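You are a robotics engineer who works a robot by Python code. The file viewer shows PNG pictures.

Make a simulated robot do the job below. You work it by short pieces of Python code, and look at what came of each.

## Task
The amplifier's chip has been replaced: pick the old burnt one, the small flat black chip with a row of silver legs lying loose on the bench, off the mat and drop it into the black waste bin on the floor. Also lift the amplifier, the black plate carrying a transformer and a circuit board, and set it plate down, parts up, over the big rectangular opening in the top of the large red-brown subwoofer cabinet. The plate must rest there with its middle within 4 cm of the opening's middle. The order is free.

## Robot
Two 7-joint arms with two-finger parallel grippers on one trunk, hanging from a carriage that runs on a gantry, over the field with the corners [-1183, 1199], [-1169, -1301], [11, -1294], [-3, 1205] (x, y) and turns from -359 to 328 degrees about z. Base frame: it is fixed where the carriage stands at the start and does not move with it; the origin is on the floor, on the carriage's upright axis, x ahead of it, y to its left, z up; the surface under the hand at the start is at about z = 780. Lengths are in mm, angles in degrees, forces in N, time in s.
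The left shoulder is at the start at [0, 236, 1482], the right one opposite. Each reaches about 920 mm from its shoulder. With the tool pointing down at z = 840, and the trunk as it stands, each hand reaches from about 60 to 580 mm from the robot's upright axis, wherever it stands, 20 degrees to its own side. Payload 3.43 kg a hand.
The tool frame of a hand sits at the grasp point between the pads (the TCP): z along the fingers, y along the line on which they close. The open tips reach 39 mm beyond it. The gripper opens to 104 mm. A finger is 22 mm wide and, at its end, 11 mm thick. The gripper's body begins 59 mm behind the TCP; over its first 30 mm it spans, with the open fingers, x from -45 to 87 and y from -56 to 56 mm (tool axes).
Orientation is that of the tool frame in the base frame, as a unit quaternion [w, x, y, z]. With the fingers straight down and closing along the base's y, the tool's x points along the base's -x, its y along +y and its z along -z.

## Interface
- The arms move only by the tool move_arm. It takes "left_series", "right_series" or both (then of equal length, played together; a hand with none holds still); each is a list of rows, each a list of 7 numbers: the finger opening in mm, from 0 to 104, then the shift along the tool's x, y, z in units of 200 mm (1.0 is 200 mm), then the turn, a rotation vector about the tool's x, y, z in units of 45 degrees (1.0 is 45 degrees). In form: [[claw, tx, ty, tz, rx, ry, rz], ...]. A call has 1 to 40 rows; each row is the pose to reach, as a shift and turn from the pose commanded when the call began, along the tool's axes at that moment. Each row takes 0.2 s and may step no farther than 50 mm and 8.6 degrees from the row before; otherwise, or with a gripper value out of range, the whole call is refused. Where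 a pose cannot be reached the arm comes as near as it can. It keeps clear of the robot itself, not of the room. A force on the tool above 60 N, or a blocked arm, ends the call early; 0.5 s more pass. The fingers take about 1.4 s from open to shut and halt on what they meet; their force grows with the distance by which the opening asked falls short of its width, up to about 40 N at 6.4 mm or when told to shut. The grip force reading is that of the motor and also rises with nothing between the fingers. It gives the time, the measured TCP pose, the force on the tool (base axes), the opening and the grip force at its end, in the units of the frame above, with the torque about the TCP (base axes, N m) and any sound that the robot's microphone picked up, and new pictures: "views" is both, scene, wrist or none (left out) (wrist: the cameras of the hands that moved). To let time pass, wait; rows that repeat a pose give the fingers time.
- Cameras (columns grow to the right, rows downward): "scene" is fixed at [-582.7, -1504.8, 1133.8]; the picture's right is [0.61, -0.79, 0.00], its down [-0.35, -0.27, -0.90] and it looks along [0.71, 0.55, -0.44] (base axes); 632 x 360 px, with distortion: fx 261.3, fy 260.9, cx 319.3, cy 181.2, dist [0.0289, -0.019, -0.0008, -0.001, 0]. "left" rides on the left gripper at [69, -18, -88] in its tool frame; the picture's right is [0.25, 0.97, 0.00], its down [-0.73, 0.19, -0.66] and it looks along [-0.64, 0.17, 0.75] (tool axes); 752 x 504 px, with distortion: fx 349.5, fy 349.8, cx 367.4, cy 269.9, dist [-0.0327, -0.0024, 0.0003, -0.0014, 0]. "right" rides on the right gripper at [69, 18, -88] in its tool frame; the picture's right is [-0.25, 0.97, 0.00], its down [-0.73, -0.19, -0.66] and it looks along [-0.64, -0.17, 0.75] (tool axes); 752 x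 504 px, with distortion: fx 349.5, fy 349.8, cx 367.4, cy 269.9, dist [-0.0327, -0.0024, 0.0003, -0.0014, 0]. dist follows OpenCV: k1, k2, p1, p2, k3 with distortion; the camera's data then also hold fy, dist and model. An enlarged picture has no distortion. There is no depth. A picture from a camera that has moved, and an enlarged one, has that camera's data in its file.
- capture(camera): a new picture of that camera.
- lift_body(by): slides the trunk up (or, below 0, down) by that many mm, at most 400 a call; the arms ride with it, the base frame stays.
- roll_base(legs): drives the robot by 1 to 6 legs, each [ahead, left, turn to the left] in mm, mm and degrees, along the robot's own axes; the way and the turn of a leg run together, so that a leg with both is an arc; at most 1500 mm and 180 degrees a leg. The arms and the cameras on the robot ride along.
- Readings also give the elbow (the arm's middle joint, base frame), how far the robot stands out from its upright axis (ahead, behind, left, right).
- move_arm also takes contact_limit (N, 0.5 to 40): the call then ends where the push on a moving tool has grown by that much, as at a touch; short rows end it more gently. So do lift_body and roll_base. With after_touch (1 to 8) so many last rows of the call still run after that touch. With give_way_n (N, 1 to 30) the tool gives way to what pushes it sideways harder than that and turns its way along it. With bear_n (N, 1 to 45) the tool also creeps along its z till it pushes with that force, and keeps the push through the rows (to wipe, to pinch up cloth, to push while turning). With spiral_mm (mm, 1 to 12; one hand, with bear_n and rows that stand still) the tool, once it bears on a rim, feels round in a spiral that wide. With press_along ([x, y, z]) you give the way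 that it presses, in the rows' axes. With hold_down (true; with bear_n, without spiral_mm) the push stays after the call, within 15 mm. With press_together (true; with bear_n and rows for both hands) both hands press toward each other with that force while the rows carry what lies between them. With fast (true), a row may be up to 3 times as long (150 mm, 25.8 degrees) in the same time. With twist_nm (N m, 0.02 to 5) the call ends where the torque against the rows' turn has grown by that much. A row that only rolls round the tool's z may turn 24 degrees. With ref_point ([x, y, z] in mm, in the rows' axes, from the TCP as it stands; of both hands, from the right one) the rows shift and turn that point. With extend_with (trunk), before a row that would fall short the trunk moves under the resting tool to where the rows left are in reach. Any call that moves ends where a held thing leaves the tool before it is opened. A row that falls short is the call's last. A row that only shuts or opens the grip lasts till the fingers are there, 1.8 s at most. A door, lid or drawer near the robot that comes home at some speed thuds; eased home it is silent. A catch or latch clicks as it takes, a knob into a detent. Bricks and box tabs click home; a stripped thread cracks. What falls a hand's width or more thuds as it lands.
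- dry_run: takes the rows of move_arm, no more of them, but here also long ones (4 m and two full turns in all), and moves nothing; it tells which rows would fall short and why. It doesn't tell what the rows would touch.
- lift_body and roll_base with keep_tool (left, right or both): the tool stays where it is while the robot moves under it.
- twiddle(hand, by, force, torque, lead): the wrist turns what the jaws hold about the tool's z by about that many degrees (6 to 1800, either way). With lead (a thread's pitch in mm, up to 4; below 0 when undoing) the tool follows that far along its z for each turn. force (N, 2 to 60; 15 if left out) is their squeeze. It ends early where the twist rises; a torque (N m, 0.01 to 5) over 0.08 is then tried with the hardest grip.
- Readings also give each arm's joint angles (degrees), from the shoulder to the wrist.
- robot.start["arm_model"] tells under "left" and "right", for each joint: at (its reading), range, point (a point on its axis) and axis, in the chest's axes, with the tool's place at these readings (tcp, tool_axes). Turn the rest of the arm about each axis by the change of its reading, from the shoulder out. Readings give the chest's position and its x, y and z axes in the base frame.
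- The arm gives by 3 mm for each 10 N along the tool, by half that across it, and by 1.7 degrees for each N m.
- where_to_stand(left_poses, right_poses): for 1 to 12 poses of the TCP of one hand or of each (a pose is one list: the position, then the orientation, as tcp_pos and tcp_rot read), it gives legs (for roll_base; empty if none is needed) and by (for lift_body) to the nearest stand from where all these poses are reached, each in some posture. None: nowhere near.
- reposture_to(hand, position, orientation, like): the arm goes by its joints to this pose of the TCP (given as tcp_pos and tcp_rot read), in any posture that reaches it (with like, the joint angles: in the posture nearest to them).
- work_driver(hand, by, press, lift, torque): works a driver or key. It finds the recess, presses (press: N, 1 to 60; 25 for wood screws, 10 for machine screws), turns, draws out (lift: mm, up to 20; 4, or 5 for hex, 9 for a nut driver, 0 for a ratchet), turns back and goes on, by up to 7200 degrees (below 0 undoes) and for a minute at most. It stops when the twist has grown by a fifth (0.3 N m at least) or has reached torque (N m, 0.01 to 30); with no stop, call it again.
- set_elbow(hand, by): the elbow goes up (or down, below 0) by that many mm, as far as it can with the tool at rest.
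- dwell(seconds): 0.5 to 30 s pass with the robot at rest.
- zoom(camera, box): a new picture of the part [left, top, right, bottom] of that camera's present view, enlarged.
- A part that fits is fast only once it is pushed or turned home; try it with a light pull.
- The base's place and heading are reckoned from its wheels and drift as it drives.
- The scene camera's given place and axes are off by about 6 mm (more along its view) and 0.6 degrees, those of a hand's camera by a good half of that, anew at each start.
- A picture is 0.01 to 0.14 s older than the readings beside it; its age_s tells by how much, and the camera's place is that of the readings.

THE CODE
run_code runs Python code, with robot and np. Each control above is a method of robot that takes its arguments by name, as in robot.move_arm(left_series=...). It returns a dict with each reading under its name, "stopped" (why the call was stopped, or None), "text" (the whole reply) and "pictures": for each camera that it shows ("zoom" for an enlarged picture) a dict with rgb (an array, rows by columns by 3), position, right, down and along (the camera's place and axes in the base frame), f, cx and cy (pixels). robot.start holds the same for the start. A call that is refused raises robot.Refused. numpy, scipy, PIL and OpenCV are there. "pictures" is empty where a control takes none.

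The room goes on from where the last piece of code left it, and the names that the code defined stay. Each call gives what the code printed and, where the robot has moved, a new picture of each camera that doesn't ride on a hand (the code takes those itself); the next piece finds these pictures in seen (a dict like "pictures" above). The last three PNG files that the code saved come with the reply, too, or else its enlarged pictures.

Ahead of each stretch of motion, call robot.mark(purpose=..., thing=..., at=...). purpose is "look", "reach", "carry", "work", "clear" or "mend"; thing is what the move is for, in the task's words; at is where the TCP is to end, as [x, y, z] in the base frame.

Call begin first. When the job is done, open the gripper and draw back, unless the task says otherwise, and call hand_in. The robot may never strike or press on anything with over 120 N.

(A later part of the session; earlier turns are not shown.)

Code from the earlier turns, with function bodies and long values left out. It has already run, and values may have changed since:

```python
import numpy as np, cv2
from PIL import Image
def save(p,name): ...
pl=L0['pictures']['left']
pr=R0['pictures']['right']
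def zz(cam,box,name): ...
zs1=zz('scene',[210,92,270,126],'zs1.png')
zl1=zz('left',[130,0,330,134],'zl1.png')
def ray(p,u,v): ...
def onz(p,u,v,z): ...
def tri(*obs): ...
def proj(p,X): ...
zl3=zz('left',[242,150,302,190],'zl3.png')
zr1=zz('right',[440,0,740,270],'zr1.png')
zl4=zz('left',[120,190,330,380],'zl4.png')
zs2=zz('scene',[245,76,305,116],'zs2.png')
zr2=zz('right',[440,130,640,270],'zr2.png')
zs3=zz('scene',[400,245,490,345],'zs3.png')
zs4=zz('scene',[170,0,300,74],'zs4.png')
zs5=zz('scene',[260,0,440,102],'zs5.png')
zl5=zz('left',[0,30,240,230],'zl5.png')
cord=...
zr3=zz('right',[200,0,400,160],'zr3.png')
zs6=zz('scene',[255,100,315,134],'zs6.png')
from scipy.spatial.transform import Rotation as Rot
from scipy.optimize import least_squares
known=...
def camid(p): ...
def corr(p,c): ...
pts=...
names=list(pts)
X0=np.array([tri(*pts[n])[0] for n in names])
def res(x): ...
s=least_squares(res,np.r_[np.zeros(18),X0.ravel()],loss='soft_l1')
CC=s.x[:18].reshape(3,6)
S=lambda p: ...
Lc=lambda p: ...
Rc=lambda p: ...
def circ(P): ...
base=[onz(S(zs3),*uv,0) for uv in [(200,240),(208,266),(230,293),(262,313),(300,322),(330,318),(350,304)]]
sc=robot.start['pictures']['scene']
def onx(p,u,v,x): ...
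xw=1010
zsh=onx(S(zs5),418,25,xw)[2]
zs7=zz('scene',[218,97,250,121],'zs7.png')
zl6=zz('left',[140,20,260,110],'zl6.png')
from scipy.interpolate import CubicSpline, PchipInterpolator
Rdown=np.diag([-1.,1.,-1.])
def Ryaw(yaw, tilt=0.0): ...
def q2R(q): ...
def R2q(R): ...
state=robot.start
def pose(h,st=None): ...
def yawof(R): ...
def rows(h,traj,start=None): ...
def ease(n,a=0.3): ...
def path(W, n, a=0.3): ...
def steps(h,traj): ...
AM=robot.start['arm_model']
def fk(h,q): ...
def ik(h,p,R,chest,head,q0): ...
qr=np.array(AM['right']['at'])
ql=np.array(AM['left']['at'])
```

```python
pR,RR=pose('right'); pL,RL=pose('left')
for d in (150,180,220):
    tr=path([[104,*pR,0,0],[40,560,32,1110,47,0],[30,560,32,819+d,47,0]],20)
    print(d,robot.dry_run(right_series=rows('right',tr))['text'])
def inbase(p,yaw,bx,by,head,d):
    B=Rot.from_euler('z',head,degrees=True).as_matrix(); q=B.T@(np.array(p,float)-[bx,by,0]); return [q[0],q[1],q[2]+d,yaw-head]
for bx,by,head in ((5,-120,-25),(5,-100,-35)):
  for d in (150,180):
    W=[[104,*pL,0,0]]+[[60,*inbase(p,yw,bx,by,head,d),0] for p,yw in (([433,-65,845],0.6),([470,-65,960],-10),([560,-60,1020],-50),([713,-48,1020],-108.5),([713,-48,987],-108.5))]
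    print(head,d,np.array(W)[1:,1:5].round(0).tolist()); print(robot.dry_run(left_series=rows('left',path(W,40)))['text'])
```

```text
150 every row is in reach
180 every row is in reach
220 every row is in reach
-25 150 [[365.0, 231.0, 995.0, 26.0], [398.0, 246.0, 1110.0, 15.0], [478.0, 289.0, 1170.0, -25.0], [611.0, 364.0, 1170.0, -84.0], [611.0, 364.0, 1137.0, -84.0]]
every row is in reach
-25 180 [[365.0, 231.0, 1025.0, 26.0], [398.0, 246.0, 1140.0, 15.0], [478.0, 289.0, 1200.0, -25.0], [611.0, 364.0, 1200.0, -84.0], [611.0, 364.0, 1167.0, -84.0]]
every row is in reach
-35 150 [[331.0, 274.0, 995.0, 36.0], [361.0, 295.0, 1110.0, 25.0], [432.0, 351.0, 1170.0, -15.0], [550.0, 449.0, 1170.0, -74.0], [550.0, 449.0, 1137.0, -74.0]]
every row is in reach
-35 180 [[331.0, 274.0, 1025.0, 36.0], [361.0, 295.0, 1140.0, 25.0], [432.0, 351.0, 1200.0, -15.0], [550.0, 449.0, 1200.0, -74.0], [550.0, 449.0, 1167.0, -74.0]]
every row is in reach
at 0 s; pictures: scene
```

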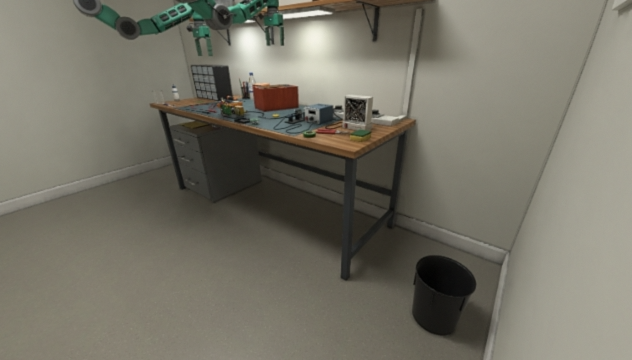

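```python
def show(r,hs=('left','right')):
    print('t',r['time_s'],'stopped',r['stopped'],'base',r.get('robot x, y, heading'),'chest',r.get('chest position'))
    for h in hs:
        if h+'_tcp_pos' in r:
            p,R=pose(h,r); print(h,p,'yaw',round(yawof(R),1),'z',R[:,2].round(3),'F',r[h+'_wrist_force'],'T',r[h+'_ft_torque'],'w',r[h+'_grip_width'],'gf',r[h+'_grip_force'],'q',r[h+'_joint angles'],'el',r[h+'_elbow'])
def upd(r):
    global state
    state={**state,**r}; show(r); return r
tr=path([[104,*pR,0,0],[60,580,-90,1185,26,0],[32,560,32,1100,47.5,0]],11)
print(steps('right',tr))
robot.mark(purpose='reach',thing='old burnt chip',at=[560,32,820])
r=upd(robot.move_arm(right_series=rows('right',tr),views='none'))
if not r['stopped']:
    r=upd(robot.lift_body(by=-170))
pr1=robot.capture(camera='right')['pictures']['right']; save(pr1,'r1.png')
pl1=robot.capture(camera='left')['pictures']['left']; save(pl1,'l1.png')
print(proj(pr1,[560,32,784]))
u,v=proj(pr1,[560,32,784]); zr4=zz('right',[int(u-75),int(v-50),int(u+75),int(v+50)],'zr4.png')
```

```text
[40.   6.5]
t 2.6 stopped None base [-2.3, -0.8, 0.1] chest [0.7, -0.6, 1482.5]
left [ 382.5  126.9 1160.9] yaw 0.0 z [ 0.  0. -1.] F [-0.1, -0.5, 0.7] T [0.0, 0.01, 0.0] w 103.8 gf 0.2 q [-15.8, -35.1, 75.4, 74.7, 114.9, 153.8, 130.7] el [37.0, 224.6, 1252.3]
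right [ 559.3   32.3 1101.9] yaw 47.5 z [-0.    0.01 -1.  ] F [0.0, 0.9, 0.2] T [-0.01, 0.0, -0.01] w 32.7 gf 0.2 q [-25.5, 44.8, -6.0, 64.7, 133.3, 130.0, 111.1] el [223.7, -129.5, 1263.5]
t 5.8 stopped None base [-2.3, -0.8, 0.1] chest [0.6, 0.7, 1315.2]
left [382.2 127.4 992.6] yaw 0.0 z [ 0.  0. -1.] F [-0.4, -0.1, 0.8] T [-0.01, -0.01, 0.0] w 103.8 gf 0.0 q [-15.8, -34.4, 73.9, 75.7, 114.6, 154.2, 130.4] el [37.4, 225.0, 1081.3]
right [559.5  33.1 932.9] yaw 47.4 z [ 0.    0.01 -1.  ] F [0.2, 0.0, 0.1] T [0.01, 0.0, 0.01] w 32.7 gf 0.1 q [-25.5, 44.8, -6.0, 64.6, 133.7, 129.5, 111.6] el [219.3, -134.2, 1098.2]
[363.07 112.64]
zr4.png {'position': array([ 499. ,   -5.9, 1020.7]), 'right': array([-0.54,  0.84,  0.01]), 'down': array([0.63, 0.4 , 0.66]), 'along': array([ 0.55,  0.36, -0.75]), 'f': 1713.2, 'cx': 396.8, 'cy': 1033.7, 'age_s': 0.111} (503, 752, 3)
at 6 s; pictures: scene, r1.png, l1.png, zr4.png
```

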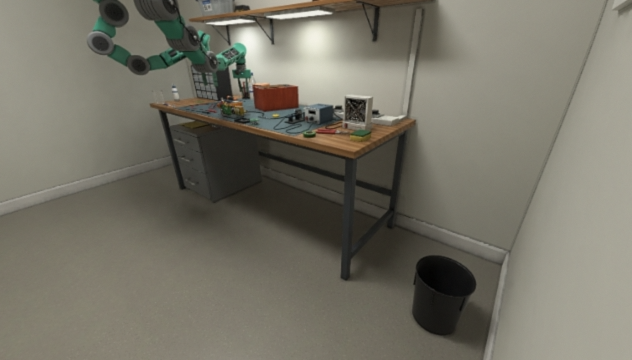

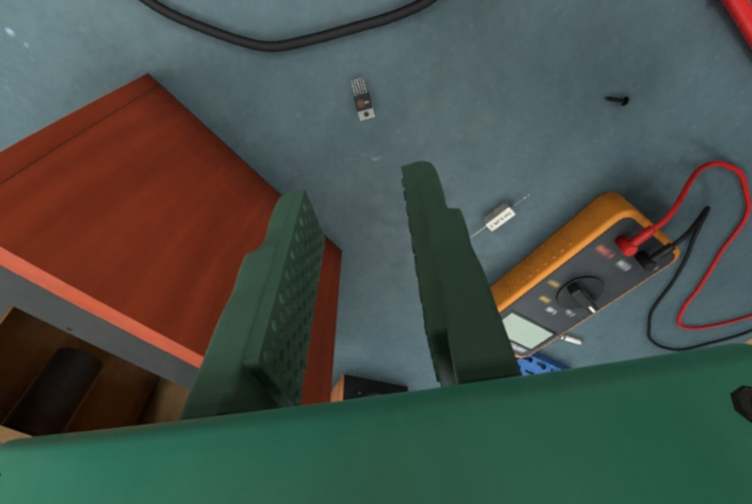

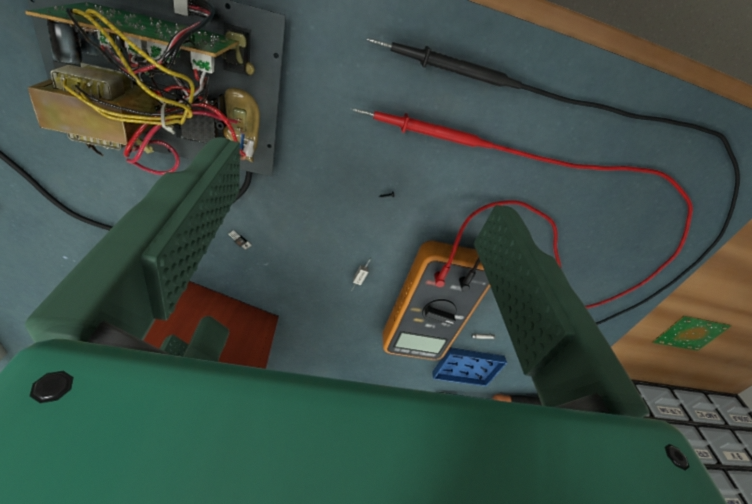

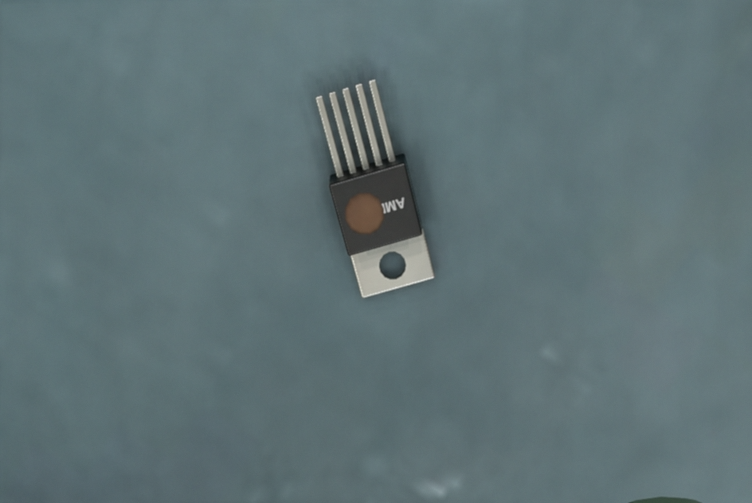

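```python
cp=[((331,185),784.5),((405,164),784.5),((422,233),784.5),((348,255),784.5),((362,297),781.3),((434,279),781.3),((346,88),782.5)]
print(np.array([onz(zr4,*uv,z) for uv,z in cp]))
p,R=pose('right')
for sy in (-1,1):
    for sx in (-1,1):
        print(sy,sx,proj(pr1,p+R@[sx*11,sy*32.7/2,39]),proj(pr1,p+R@[sx*11,sy*(32.7/2+11),39]))
p_,R_=pose('right',robot.start)
for sy in (-1,1):
    for sx in (-1,1):
        print('open',sy,sx,proj(pr,p_+R_@[sx*11,sy*52,39]),proj(pr,p_+R_@[sx*11,sy*63,39]))
zr5=zz('right',[260,140,470,280],'zr5.png')
u,v=proj(pl1,[560,32,784]); zl7=zz('left',[int(u-45),int(v-30),int(u+45),int(v+30)],'zl7.png')
zs8=zz('scene',[190,30,290,130],'zs8.png')
```

```text
[[555.46  22.33 784.5 ]
 [548.28  28.94 784.5 ]
 [554.01  35.3  784.5 ]
 [561.53  28.63 784.5 ]
 [565.94  33.53 781.3 ]
 [558.75  40.41 781.3 ]
 [545.36  18.31 782.5 ]]
-1 -1 [336.07 228.3 ] [312.35 233.55]
-1 1 [319.02 183.73] [293.23 190.09]
1 -1 [409.95 212.04] [435.92 206.36]
1 1 [399.82 164.07] [428.36 157.22]
open -1 -1 [261.71 245.82] [239.88 250.7 ]
open -1 1 [238.41 204.89] [214.91 210.79]
open 1 -1 [496.18 194.14] [523.78 188.16]
open 1 1 [494.78 142.52] [525.29 135.37]
zr5.png {'position': array([ 499. ,   -5.9, 1020.7]), 'right': array([-0.54,  0.84,  0.01]), 'down': array([0.63, 0.4 , 0.66]), 'along': array([ 0.55,  0.36, -0.75]), 'f': 1241.2, 'cx': 383.8, 'cy': 466.2, 'age_s': 0.111} (503, 752, 3)
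zl7.png {'position': array([ 314.8,  109.8, 1081.5]), 'right': array([-0.25,  0.97, -0.  ]), 'down': array([0.73, 0.19, 0.66]), 'along': array([ 0.64,  0.17, -0.75]), 'f': 2882.5, 'cx': 1457.1, 'cy': 500.2, 'age_s': 0.116} (503, 752, 3)
zs8.png {'position': array([ -582.7, -1504.8,  1133.8]), 'right': array([ 0.61, -0.79,  0.  ]), 'down': array([-0.35, -0.27, -0.9 ]), 'along': array([ 0.71,  0.55, -0.44]), 'f': 941.5, 'cx': 599.1, 'cy': 540.5, 'age_s': 0.121} (357, 632, 3)
at 6 s; pictures: zr5.png, zl7.png, zs8.png
```

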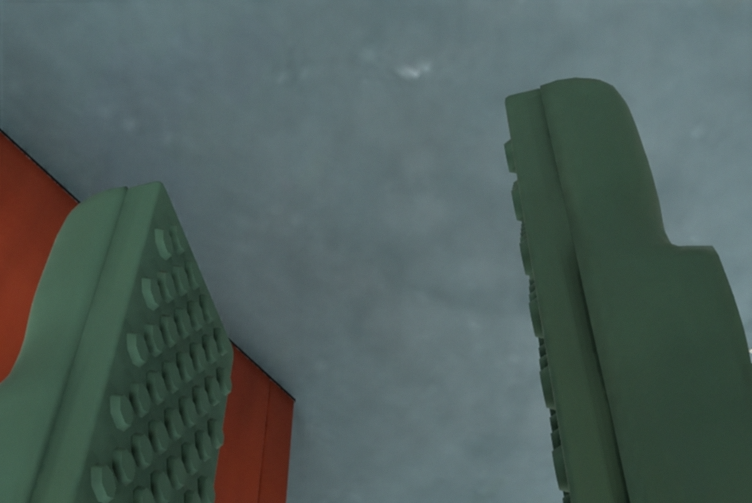

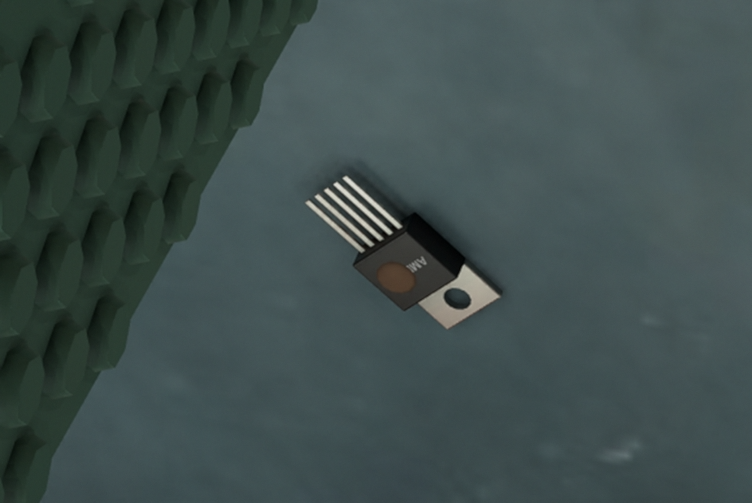

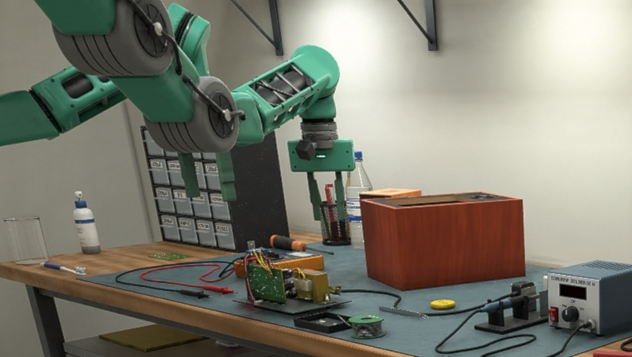

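```python
print('chip L',np.array([onz(Lc(zl7),*uv,z) for uv,z in [((353,264),784.5),((404,228),784.5),((456,277),784.5),((405,310),784.5)]]).mean(0))
zl8=zz('left',[140,290,260,370],'zl8.png')
p,R=pose('right')
for sy in (-1,1):
    for sx in (-1,1):
        print(sy,sx,proj(zl8,p+R@[sx*11,sy*32.7/2,39]),proj(zl8,p+R@[sx*11,sy*(32.7/2+11),39]))
zs9=zz('scene',[228,68,268,104],'zs9.png')
for sy in (-1,1):
    print(proj(S(zs9),p+R@[0,sy*(32.7/2+5.5),39]))
print(proj(S(zs9),p+R@[0,0,-59]))
print('wrist top',onx(S(zs8),310,45,560))
# tips in tool frame if at x=+11
for nm,pic,PP,RR_,uvs in (('narrow',zr5,p,R,[(160,181),(506,97)]),('open',pr,p_,R_,[(223,196),(503,125)])):
    for uv in uvs:
        o,d=ray(pic,*uv); o=RR_.T@(o-PP); d=RR_.T@d; print(nm,o+d*(11-o[0])/d[0],o+d*(39-o[2])/d[2])
```

```text
chip L [560.65  33.06 784.5 ]
zl8.png {'position': array([ 314.8,  109.8, 1081.5]), 'right': array([-0.25,  0.97, -0.  ]), 'down': array([0.73, 0.19, 0.66]), 'along': array([ 0.64,  0.17, -0.75]), 'f': 2134.8, 'cx': 1409.3, 'cy': -120.1, 'age_s': 0.116} (503, 752, 3)
-1 -1 [375.51 271.88] [323.31 298.44]
-1 1 [242.22 183.07] [189.67 211.95]
1 -1 [539.2  188.58] [597.34 159.  ]
1 1 [407.42  92.26] [466.24  59.93]
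zs9.png {'position': array([ -582.7, -1504.8,  1133.8]), 'right': array([ 0.61, -0.79,  0.  ]), 'down': array([-0.35, -0.27, -0.9 ]), 'along': array([ 0.71,  0.55, -0.44]), 'f': 2606.2, 'cx': 1021.8, 'cy': 1123.0, 'age_s': 0.121} (357, 632, 3)
[310.38 253.99]
[244.12 255.36]
[258.88 100.01]
wrist top [ 560.     28.05 1196.16]
narrow [ 11.   -22.2   36.87] [ 10.01 -22.89  39.  ]
narrow [11.   16.88 36.8 ] [ 9.98 16.86 39.  ]
open [ 11.   -63.69  51.93] [ 16.41 -56.11  39.  ]
open [11.   59.11 53.  ] [16.82 55.06 39.  ]
at 6 s; pictures: zl8.png, zs9.png
```

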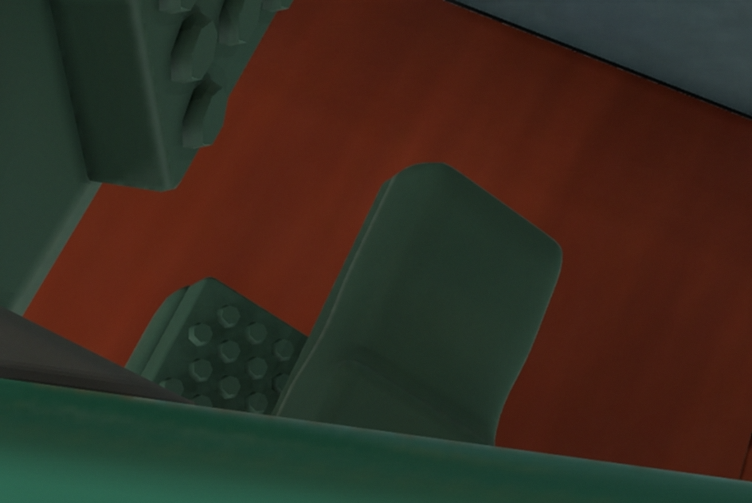

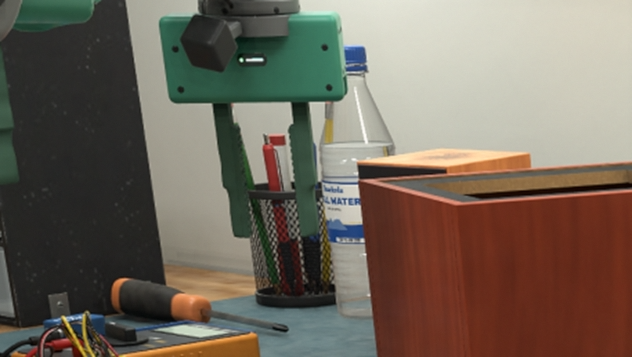

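```python
p,R=pose('right')
tr=path([[32,*p,47.4,0],[19,559.7,33.2,814,47.5,0]],6,a=0.4)
tr=[(19 if i>1 else g,q,R_) for i,(g,q,R_) in enumerate(tr)]
print(steps('right',tr))
r=upd(robot.move_arm(right_series=rows('right',tr,(p,Ryaw(47.4))),views='wrist'))
pr2=r['pictures']['right']; save(pr2,'r2.png')
zr6=zz('right',[285,130,435,230],'zr6.png')
zl9=zz('left',[180,190,300,270],'zl9.png')
```

```text
[32.1  0.4]
t 7.4 stopped None base [-2.3, -0.8, 0.1] chest [0.5, 0.7, 1315.2]
left [382.  127.4 992.1] yaw 0.0 z [ 0.  0. -1.] F [-0.4, -0.2, 0.9] T [-0.02, 0.0, -0.01] w 103.8 gf 0.1 q [-15.8, -34.4, 73.8, 75.7, 114.6, 154.2, 130.5] el [37.4, 225.0, 1081.3]
right [558.2  36.  814.3] yaw 47.4 z [-0.    0.01 -1.  ] F [0.1, 0.2, -0.6] T [0.0, 0.03, -0.01] w 19.2 gf 0.0 q [-25.6, 49.3, -12.5, 47.6, 148.9, 101.6, 126.7] el [226.1, -127.5, 1102.6]
zr6.png {'position': array([498.1,  -4.8, 901.7]), 'right': array([-0.54,  0.84,  0.01]), 'down': array([0.64, 0.4 , 0.66]), 'along': array([ 0.55,  0.36, -0.75]), 'f': 1739.6, 'cx': 412.4, 'cy': 701.5, 'age_s': 0.134} (503, 752, 3)
zl9.png {'position': array([ 314.6,  109.8, 1081.1]), 'right': array([-0.25,  0.97,  0.  ]), 'down': array([0.73, 0.19, 0.66]), 'along': array([ 0.64,  0.17, -0.75]), 'f': 2159.6, 'cx': 1168.8, 'cy': 500.6, 'age_s': 0.106} (503, 752, 3)
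at 7 s; pictures: scene, r2.png, zr6.png, zl9.png
```

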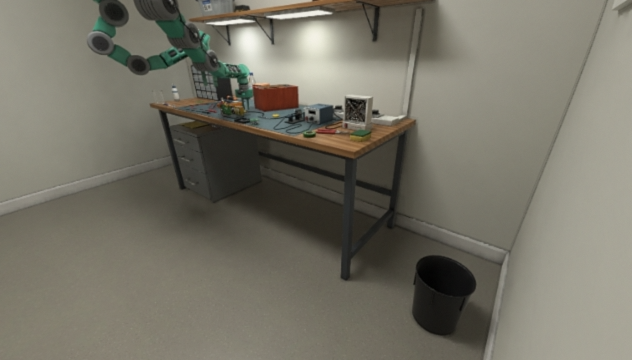

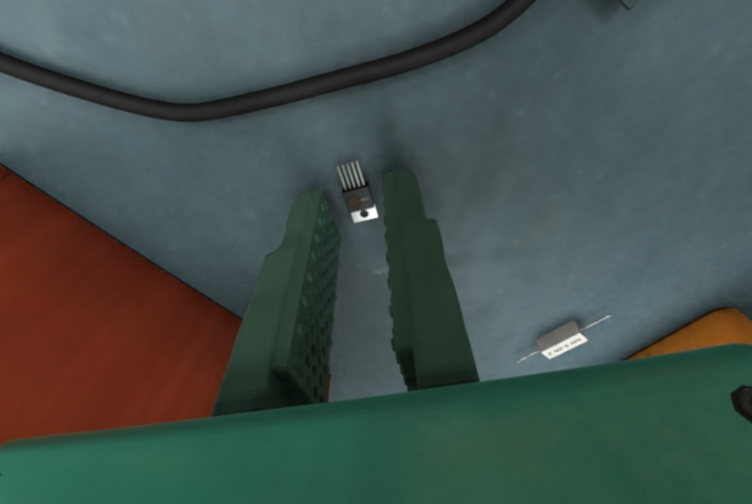

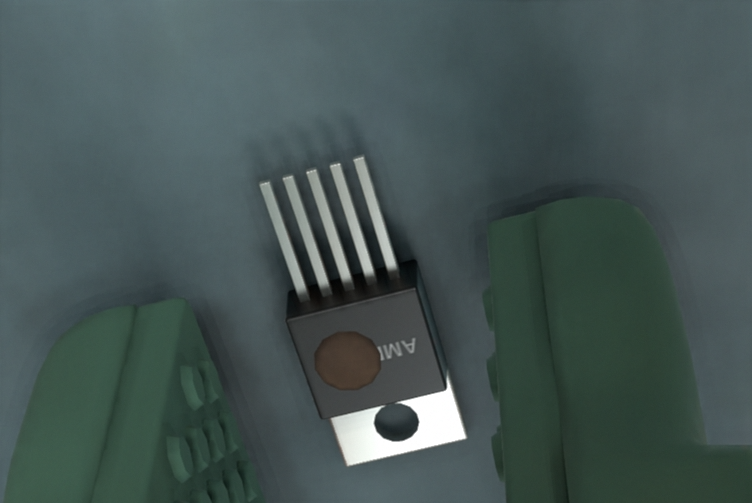

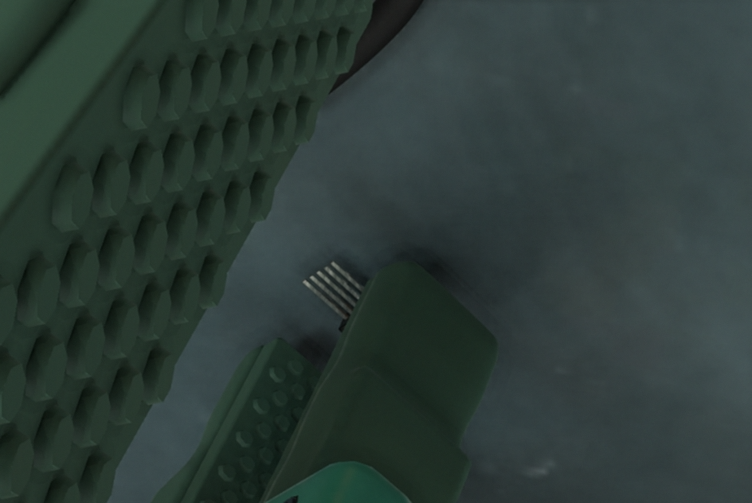

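```python
p,R=pose('right')
B=np.array([onz(zr6,*uv,784.5) for uv in [(287,320),(415,288),(447,389),(320,419)]]); print(B, np.linalg.norm(B[1]-B[0]),np.linalg.norm(B[2]-B[3]))
print('chip in tool',R.T@(B.mean(0)-p))
for uv in [(186,299),(489,222)]:
    o,d=ray(zr6,*uv); o=R.T@(o-p); d=R.T@d; print(o+d*(16.6-o[0])/d[0])
print('tips by left cam',tri((zr6,186,299),(Lc(zl9),280,338)))
```

```text
[[556.73  22.78 784.5 ]
 [549.35  29.44 784.5 ]
 [555.23  36.18 784.5 ]
 [562.83  29.28 784.5 ]] 9.946014575531787 10.257902175323304
chip in tool [ 6.44 -3.   29.76]
[ 16.6  -13.52  25.13]
[16.6   8.71 25.66]
tips by left cam (array([560.3,  16.7, 787.9]), [2.9, 2.9])
at 7 s; pictures: none, as the robot has not moved
```

```python
rs=[[19,0.003*min(1,(i+1)/2),-0.003*min(1,(i+1)/2),z/200,0,0,0] for i,z in enumerate([2.5,4.5,6,7.2,8.2,9.2,10.2,11.2,12.2,13.2,14.2])]
r=upd(robot.move_arm(right_series=rs,contact_limit=2.5,views='wrist')); print(r['text'][:400])
zr7=zz('right',[285,150,435,250],'zr7.png')
```

```text
t 9.7 stopped stopped in row 9 (right hand): the force on the tool changed by as much as was asked; the commanded pose now lies on the row's line, as far along as the tool got base [-2.3, -0.8, 0.1] chest [0.5, 0.7, 1315.1]
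left [382.  127.5 992.1] yaw 0.0 z [ 0.  0. -1.] F [0.8, -1.8, 0.5] T [0.0, -0.01, -0.06] w 103.8 gf 0.1 q [-15.8, -34.3, 73.8, 75.7, 114.7, 154.2, 130.5] el [37.4, 225.0, 1081.3]
right [557.4  31.8 803.9] yaw 47.4 z [-0.    0.01 -1.  ] F [0.3, -0.3, 0.3] T [-0.01, 0.04, 0.03] w 19.2 gf 0.0 q [-25.5, 49.8, -13.0, 45.8, 149.9, 99.3, 127.6] el [226.9, -126.6, 1104.5]
time_s: 9.7
left_tcp_pos: [382.0, 127.5, 992.1]
left_tcp_rot: [0.0, 0.0, 1.0, 0.0]
left_wrist_force: [0.8, -1.8, 0.5]
left_ft_torque: [0.0, -0.01, -0.06]
left_grip_width: 103.8
left_grip_force: 0.1
left_joint angles: [-15.8, -34.3, 73.8, 75.7, 114.7, 154.2, 130.5]
left_elbow: [37.4, 225.0, 1081.3]
right_tcp_pos: [557.4, 31.8, 803.9]
right_tcp_rot: [0.001, -0.402, 0.916, 0.003]
right_wrist_force: [
zr7.png {'position': array([499.5,  -6.6, 891.8]), 'right': array([-0.54,  0.84,  0.  ]), 'down': array([0.63, 0.4 , 0.66]), 'along': array([ 0.55,  0.36, -0.75]), 'f': 1741.7, 'cx': 412.4, 'cy': 601.5, 'age_s': 0.111} (503, 752, 3)
at 10 s; pictures: scene, zr7.png
```

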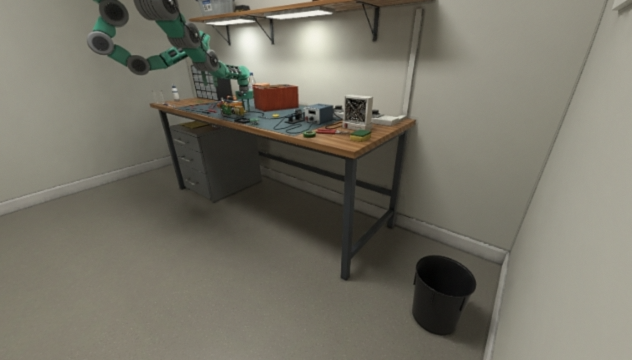

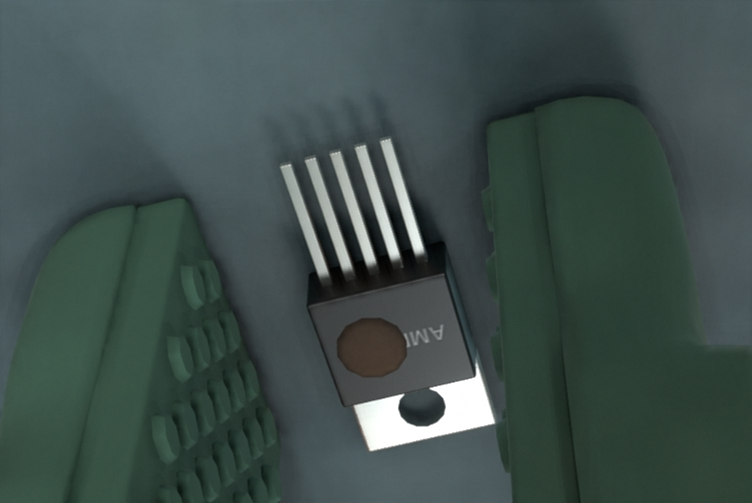

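```python
rs=[[12,0,0,0.4/200,0,0,0],[4,0,0,0.5/200,0,0,0],[0,0,0,0.5/200,0,0,0],[0,0,0,0.5/200,0,0,0]]
r=upd(robot.move_arm(right_series=rs,views='wrist'))
zr7=zz('right',[285,150,435,250],'zr7.png')
```

```text
t 11.5 stopped None base [-2.3, -0.8, 0.1] chest [0.5, 0.7, 1315.2]
left [382.1 127.4 992.1] yaw 0.0 z [ 0.  0. -1.] F [-0.3, 0.7, -0.1] T [0.01, -0.03, -0.01] w 103.8 gf 0.1 q [-15.8, -34.3, 73.7, 75.7, 114.7, 154.1, 130.5] el [37.4, 225.0, 1081.3]
right [557.5  31.7 803.7] yaw 47.4 z [-0.    0.01 -1.  ] F [-0.9, 0.1, 2.2] T [0.03, 0.03, 0.02] w 9.9 gf 31.0 q [-25.5, 49.9, -13.0, 45.7, 150.0, 99.2, 127.6] el [226.9, -126.6, 1104.5]
zr7.png {'position': array([499.7,  -6.7, 891.6]), 'right': array([-0.54,  0.84,  0.  ]), 'down': array([0.63, 0.4 , 0.66]), 'along': array([ 0.55,  0.36, -0.75]), 'f': 1741.7, 'cx': 412.4, 'cy': 601.5, 'age_s': 0.118} (503, 752, 3)
at 12 s; pictures: scene, zr7.png
```

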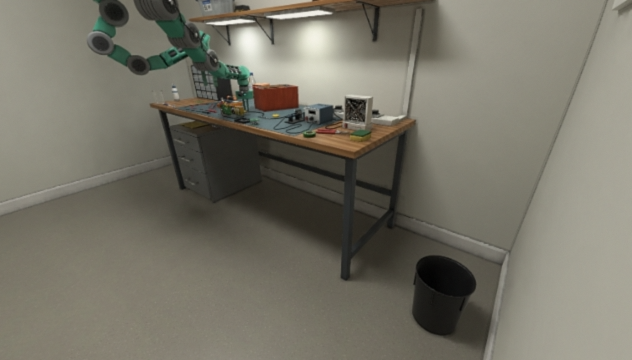

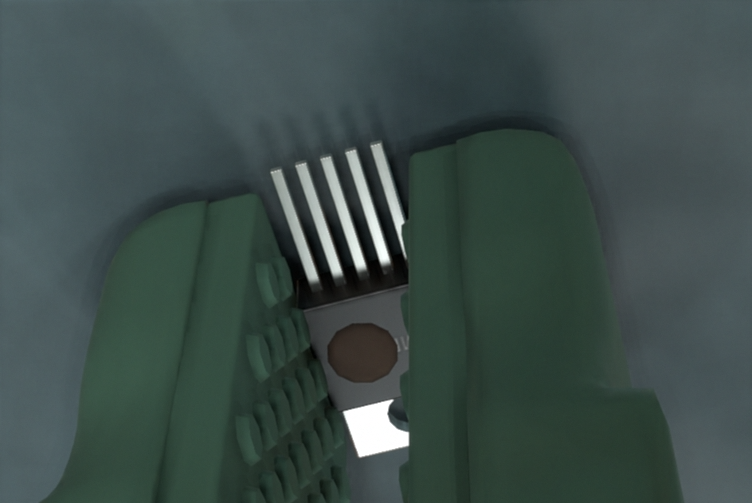

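```python
p,R=pose('right')
tr=path([[0,*p,47.4,0],[0,556,30,870,47.4,0],[0,525,-30,970,47.4,0],[0,470,-130,1020,47.4,0]],11,a=0.35)
print(steps('right',tr)); rs=rows('right',tr,(p,Ryaw(47.4))); print(robot.dry_run(right_series=rs)['text'])
robot.mark(purpose='carry',thing='old burnt chip',at=[470,-130,1020])
r=upd(robot.move_arm(right_series=rs,views='wrist'))
pr3=r['pictures']['right']; save(pr3,'r3.png')
zr7=zz('right',[285,150,435,250],'zr7.png')
pl2=robot.capture(camera='left')['pictures']['left']; save(pl2,'l2.png')
```

```text
[45.6  0.4]
every row is in reach
t 14.3 stopped None base [-2.3, -0.8, 0.1] chest [0.1, 0.2, 1318.8]
left [382.3 127.1 991.6] yaw 0.0 z [ 0.  0. -1.] F [0.2, -0.1, -0.8] T [0.0, 0.0, 0.0] w 103.8 gf 0.0 q [-15.8, -33.3, 71.4, 77.2, 114.4, 154.5, 130.2] el [40.2, 222.3, 1079.1]
right [ 470.3 -131.2 1019.2] yaw 47.3 z [ 0.    0.01 -1.  ] F [-0.8, -0.3, 0.1] T [-0.01, 0.01, -0.01] w 9.9 gf 30.9 q [-12.4, -7.1, 60.2, 64.6, 107.7, 162.3, 72.5] el [128.8, -207.2, 1090.0]
zr7.png {'position': array([ 410.1, -168. , 1106.2]), 'right': array([-0.54,  0.84,  0.01]), 'down': array([0.63, 0.4 , 0.66]), 'along': array([ 0.55,  0.36, -0.75]), 'f': 1741.7, 'cx': 412.4, 'cy': 601.5, 'age_s': 0.106} (503, 752, 3)
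at 14 s; pictures: scene, r3.png, zr7.png, l2.png
```

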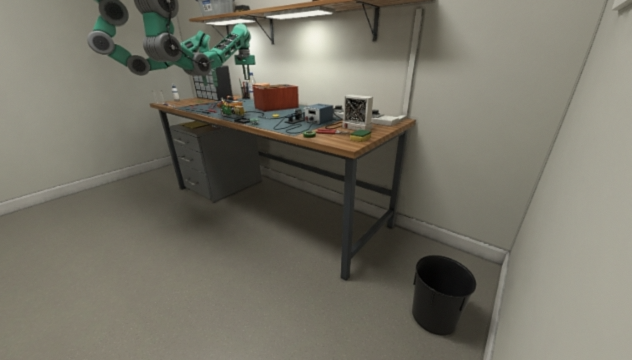

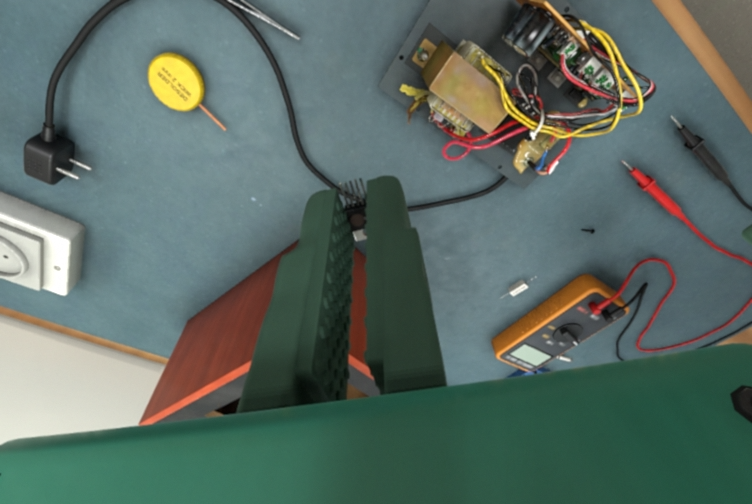

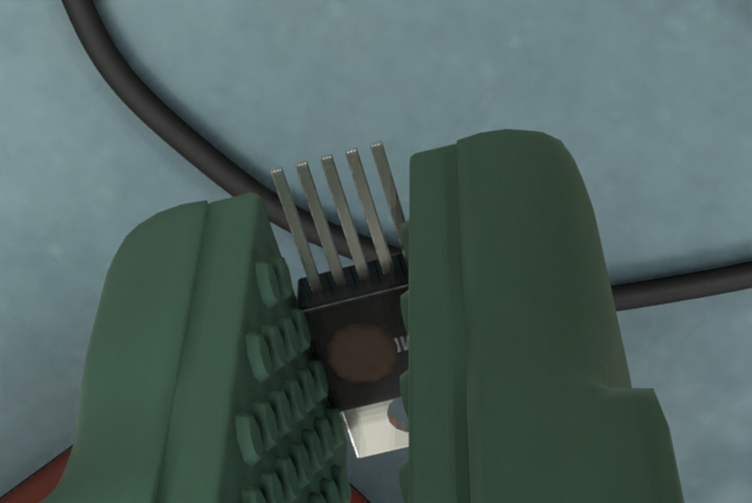

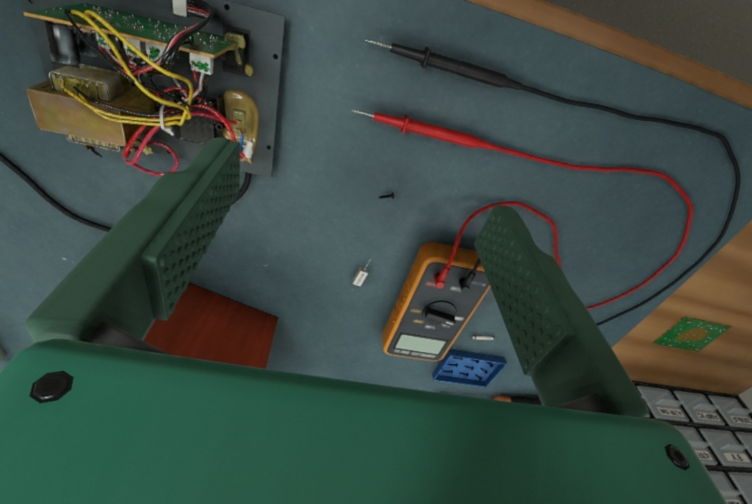

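```python
zr8=zz('right',[380,10,640,184],'zr8.png')
zl10=zz('left',[10,0,250,180],'zl10.png')
zr9=zz('right',[10,0,310,200],'zr9.png')
```

```text
zr8.png {'position': array([ 410.1, -168. , 1106.2]), 'right': array([-0.54,  0.84,  0.01]), 'down': array([0.63, 0.4 , 0.66]), 'along': array([ 0.55,  0.36, -0.75]), 'f': 940.5, 'cx': -27.7, 'cy': 735.0, 'age_s': 0.106} (503, 752, 3)
zl10.png {'position': array([ 314.9,  110.1, 1078. ]), 'right': array([-0.25,  0.97,  0.  ]), 'down': array([0.73, 0.19, 0.66]), 'along': array([ 0.64,  0.17, -0.75]), 'f': 883.8, 'cx': 1008.4, 'cy': 731.8, 'age_s': 0.11} (503, 752, 3)
zr9.png {'position': array([ 410.1, -168. , 1106.2]), 'right': array([-0.54,  0.84,  0.01]), 'down': array([0.63, 0.4 , 0.66]), 'along': array([ 0.55,  0.36, -0.75]), 'f': 802.0, 'cx': 880.5, 'cy': 664.0, 'age_s': 0.106} (503, 752, 3)
at 14 s; pictures: zr8.png, zl10.png, zr9.png
```

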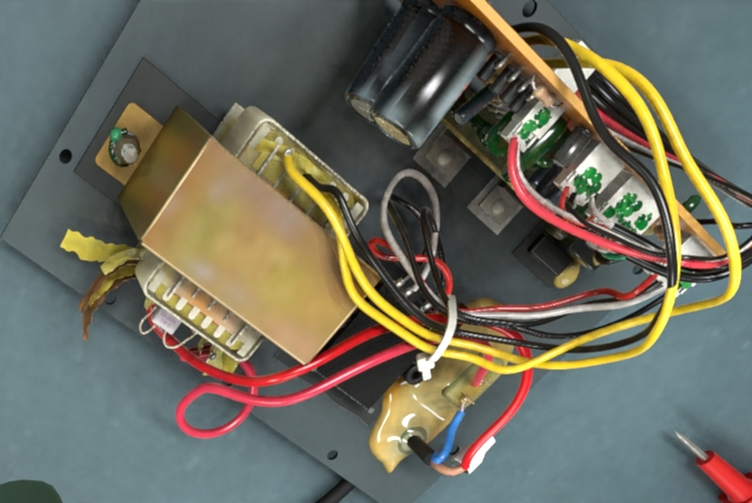

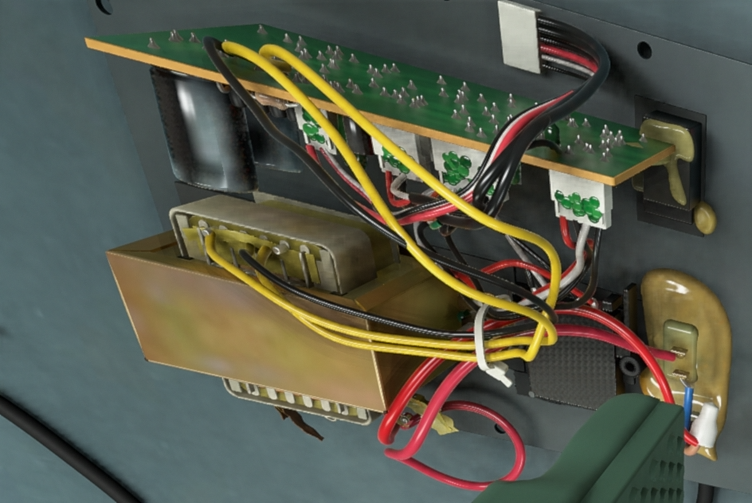

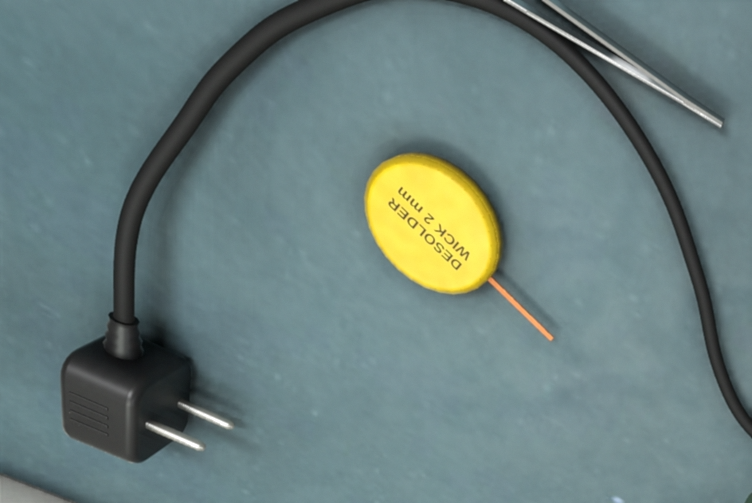

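```python
def offx(p,Rtool,dx,dy=0):
    q=dict(p); q['position']=p['position']+Rtool@np.array([dx,dy,0]); return q
Rr=Ryaw(47.3); a=offx(zr8,Rr,-5.6,1.5); b=Lc(zl10); c=Lc(zl6); d=Lc(zl1)
print('core',tri((a,212,137),(b,107,252),(c,100,135)),tri((a,142,243),(b,146,360),(c,122,289)),tri((a,307,364),(b,385,411),(c,427,365)))
print('tie end',tri((a,426,372),(b,505,378),(c,590,320)))
print('yellow root',tri((a,289,152),(b,208,230),(c,224,113)))
print('board -y top', tri((b,85,40),(S(zs7),266,128)),'board +y top',tri((a,722,252),(b,614,183),(d,540,103)))
print('cap end',tri((a,385,122),(b,213,190),(d,195,108)))
print('coil -x top corners',tri((a,251,107),(b,172,212),(c,180,84)),tri((a,366,203),(b,328,250),(c,380,140)))
print('coil +x',tri((a,243,360),(b,368,421),(c,390,392)))
print('screw',tri((a,127,152),(S(zs7),454,236)))
for z in (835,845): print('wires at',z,onz(a,375,310,z),onz(b,385,345,z),'red',onz(a,350,345,z),onz(b,415,385,z))
print('plate corner',onz(a,2,238,788),onz(b,1,1,788))
```

```text
core (array([417.8, -90.7, 842.1]), [2.7, 2.3, 2.0]) (array([444.3, -90.3, 842.5]), [2.1, 1.8, 1.9]) (array([443.1, -32.2, 843. ]), [1.9, 1.6, 1.9])
tie end (array([427. ,  -0.9, 840.6]), [2.0, 1.6, 2.0])
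yellow root (array([409.7, -70.5, 835.1]), [2.5, 2.0, 2.2])
board -y top (array([372.5, -69.9, 852. ]), [1.0, 1.0]) board +y top (array([368.7,  32.1, 851.2]), [4.5, 2.8, 2.0])
cap end (array([394.6, -58.9, 845.9]), [3.9, 2.9, 1.7])
coil -x top corners (array([408.8, -82.4, 828.1]), [3.7, 2.6, 1.5]) (array([407.5, -43.9, 832.3]), [3.0, 1.8, 1.6])
coil +x (array([453.4, -43.5, 832.7]), [2.0, 1.5, 2.1])
screw (array([433.2, -99.7, 803. ]), [2.8, 2.8])
wires at 835 [421.47 -23.69 835.  ] [428.81 -31.71 835.  ] red [431.74 -22.32 835.  ] [438.13 -25.85 835.  ]
wires at 845 [421.15 -28.82 845.  ] [424.09 -25.93 845.  ] red [431.04 -27.5  845.  ] [433.04 -20.31 845.  ]
plate corner [ 470.49 -112.8   788.  ] [ 384.38 -136.8   788.  ]
at 14 s; pictures: none, as the robot has not moved
```

```python
import time
C0=np.array([onz(Lc(p),u,v,783.5) for p,u,v in cord]); C0[-3:,2]=[788,793,797]; C0[-3:]=[onz(Lc(p),u,v,z) for (p,u,v),z in zip(cord[-3:],(788,793,797))]
C0=np.vstack([[460,39.5,783.5],C0]); s_=np.r_[0,np.cumsum(np.linalg.norm(np.diff(C0,axis=0),axis=1))]
N=32; X_0=CubicSpline(s_,C0)(np.linspace(0,s_[-1],N)); l0=np.linalg.norm(np.diff(X_0,axis=0),axis=1); print(s_[-1])
G0=np.array([433,-64.5,838.]); PC0=np.array([411.7,-29,788.]); OC=np.array([753,-39.3,928.]); dyaw=-109.1
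Rz=lambda a:Rot.from_euler('z',a,degrees=True).as_matrix()
G1=OC+[0,0,2.5]+Rz(dyaw)@(G0-PC0); print('place TCP',G1)
cabc=np.array([(674.1+872)/2,(82.2-172.6)/2]); cabR=Rz(-18.5)[:2,:2]; cabh=np.array([134.3+3.3,89.3+3.3]); spool=np.array([559.6,-257.5])
def sim(Wp,Lg=50,mu=0.8,T=6.):
    Wp=np.array(Wp,float); d=np.maximum(np.linalg.norm(np.diff(Wp[:,:3],axis=0),axis=1),np.abs(np.diff(Wp[:,3]))*3); s=np.r_[0,np.cumsum(d)]; f=PchipInterpolator(s/s[-1],Wp)
    dt=2.5e-4; n=int((T+1)/dt); u=np.clip(np.arange(n)*dt/T,0,1); Q=f(u*u*(3-2*u)); c,sn=np.cos(np.radians(Q[:,3])),np.sin(np.radians(Q[:,3]))
    rel=X_0[:2]-G0; RT=np.stack([Q[:,:3]+np.c_[c*r[0]-sn*r[1],sn*r[0]+c*r[1],np.full(n,r[2])] for r in rel],1)
    X=X_0.copy(); V=np.zeros_like(X); l=l0.mean(); m=l; EI=Lg**3*9810; EA=6e8; hist=[]; mind=1e9
    for k in range(n):
        X[:2]=RT[k]; X[-2:]=X_0[-2:]
        e=X[1:]-X[:-1]; L=np.sqrt((e*e).sum(1)); t=e/L[:,None]; F=np.zeros_like(X)
        fs=(EA*(L/l0-1))[:,None]*t; dtn=t[1:]-t[:-1]; g=np.zeros_like(t); g[1:]+=dtn; g[:-1]-=dtn; g*=EI/l; g=(g-(g*t).sum(1)[:,None]*t)/L[:,None]; fs+=g
        F[:-1]+=fs; F[1:]-=fs; V+=F/m*dt; V[:,2]-=9810*dt; V*=1-12*dt
        Xn=X+V*dt; pen=783.3-Xn[:,2]; mk=pen>0; dv=np.where(mk,pen/dt,0)
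        q=(Xn[:,:2]-cabc)@cabR; pe=cabh-np.abs(q); pz=932.3-Xn[:,2]; ins=(pe.min(1)>0)&(pz>0)
        if ins.any():
            for i in np.where(ins)[0]:
                j=np.argmin(pe[i])
                if pz[i]<pe[i,j]: dv[i]=pz[i]/dt*0.3
                else: V[i,:2]+=cabR[:,j]*np.sign(q[i,j])*pe[i,j]/dt*0.3
        V[:,2]+=dv; sp=np.sqrt((V[:,:2]**2).sum(1))+1e-9; V[:,:2]*=np.maximum(0,1-mu*dv/sp)[:,None]; V[:2]=0; V[-2:]=0; X+=V*dt
        if k%200==0:
            Y=np.vstack([X,(X[1:]+X[:-1])/2]); low=Y[:,2]<793; mind=min(mind,np.linalg.norm(Y[low,:2]-spool,axis=1).min()-26)
            if k%2400==0: hist.append(X.copy())
    hist.append(X.copy()); return hist,mind
def draw(hs,name):
    ims=[]
    for hist in hs:
        im=np.full((520,520,3),255,np.uint8); T_=lambda p:(int(120-p[1]),int(900-p[0]))
        cv2.polylines(im,[np.array([T_(cabc+cabR@(cabh*s)) for s in ([1,1],[1,-1],[-1,-1],[-1,1])])],True,(150,50,0)); cv2.circle(im,T_(spool),23,(220,200,0),-1); cv2.line(im,T_([567,-236]),T_([582,-215]),(200,100,0),2); cv2.line(im,T_([481,-186]),T_([486,-300]),(90,90,90),2)
        for i,X in enumerate(hist):
            w=i/(len(hist)-1)
            for a_,b_ in zip(X[:-1],X[1:]): cv2.line(im,T_(a_),T_(b_),(int(255*w),0,int(255*(1-w))) if a_[2]<793 else (int(150+100*w),200,int(250-100*w)),2 if i==len(hist)-1 else 1)
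        ims.append(im)
    Image.fromarray(np.vstack([np.hstack(ims[i:i+3]) for i in range(0,len(ims),3)])).save(name)
PA=[[*G0,0],[435,-64,900,0],[470,-62,1000,-15],[590,-55,1015,-65],[G1[0],G1[1],1008,dyaw],[*G1,dyaw]]
PB=[[*G0,0],[435,-64,900,0],[450,-90,1010,-50],[520,-120,1080,-100],[G1[0],G1[1],1008,dyaw],[*G1,dyaw]]
hs=[]; t0=time.time()
for P in (PA,PB):
    for Lg in (25,45,70):
        h,md=sim(P,Lg); hs.append(h); print(Lg,round(md,1),round(time.time()-t0))
draw(hs,'sim.png')
```

```text
592.9296261293118
place TCP [712.48 -47.81 980.5 ]
25 -24.4 11
45 -23.8 19
70 -25.5 29
25 -1.5 38
45 2.4 49
70 2.9 61
at 14 s; pictures: sim.png
```

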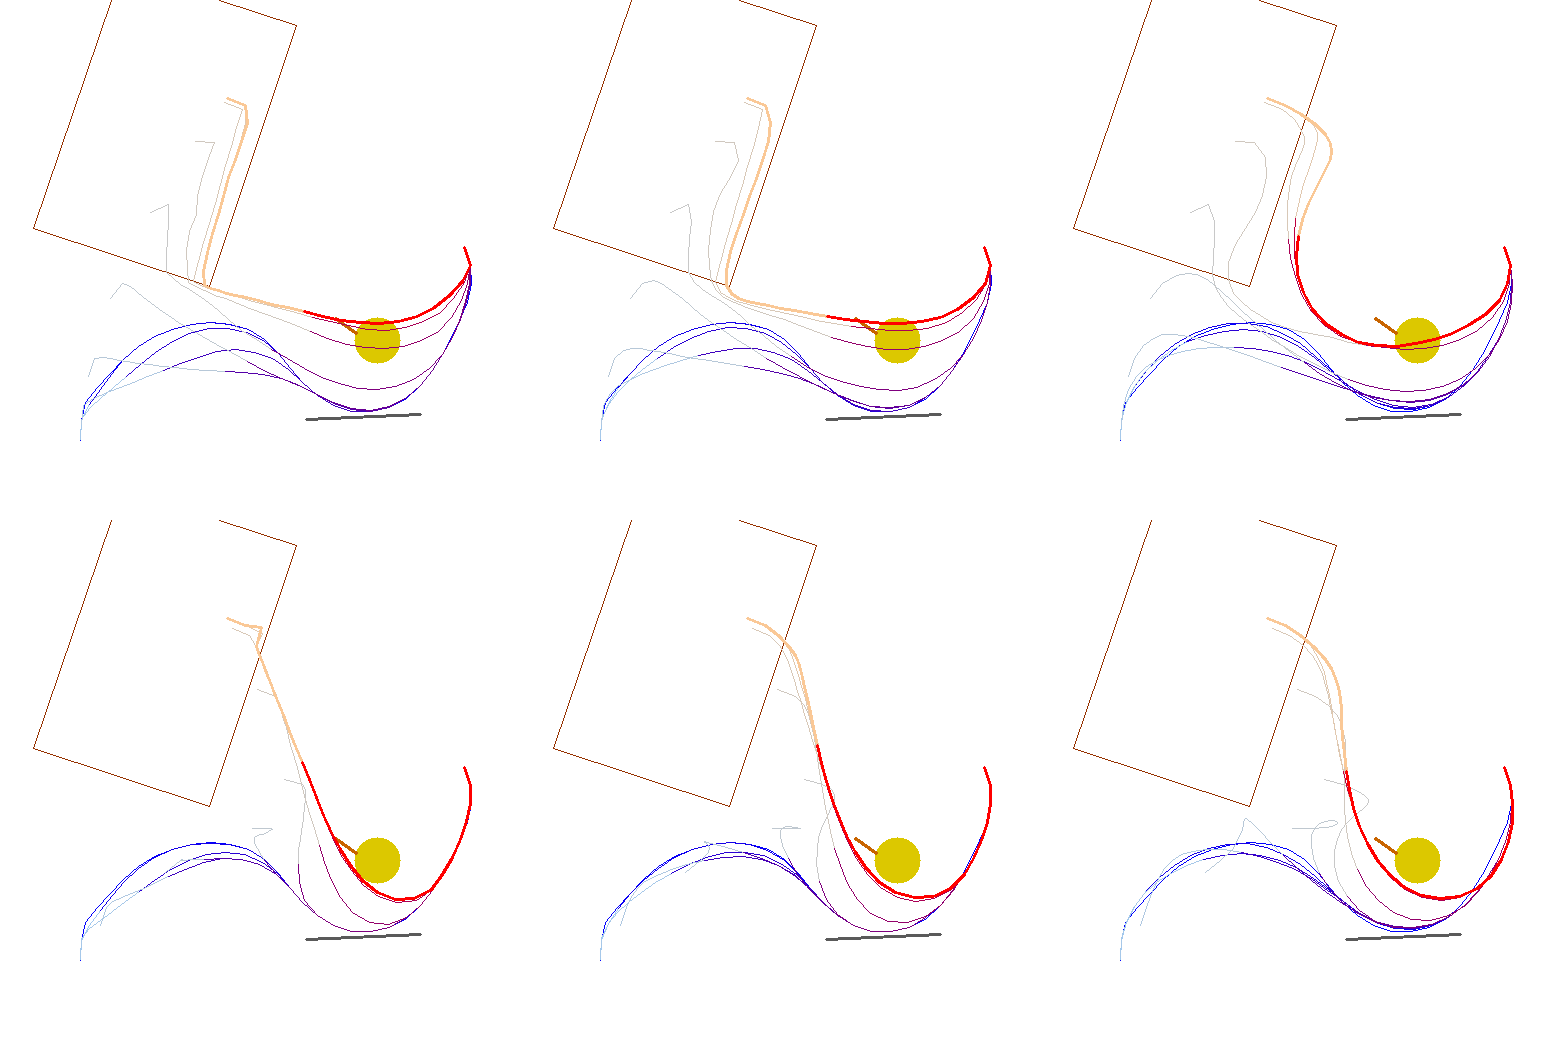

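```python
PC=[[*G0,0],[435,-64,890,0],[450,-70,970,-45],[520,-75,1005,-100],[620,-62,1002,dyaw],[G1[0]-4,G1[1],996,dyaw],[*G1,dyaw]]
PD=[[*G0,0],[435,-66,890,0],[455,-90,970,-45],[530,-110,1005,-95],[630,-90,1002,dyaw],[G1[0]-4,G1[1]-3,996,dyaw],[*G1,dyaw]]
hs=[]; t0=time.time()
for P in (PC,PD):
    for Lg in (25,45,70):
        h,md=sim(P,Lg,T=5.); hs.append(h); print(Lg,round(md,1),round(time.time()-t0))
draw(hs,'sim.png')
```

```text
25 11.3 10
45 14.9 19
70 13.2 26
25 10.2 33
45 14.3 39
70 13.0 44
at 14 s; pictures: sim.png
```

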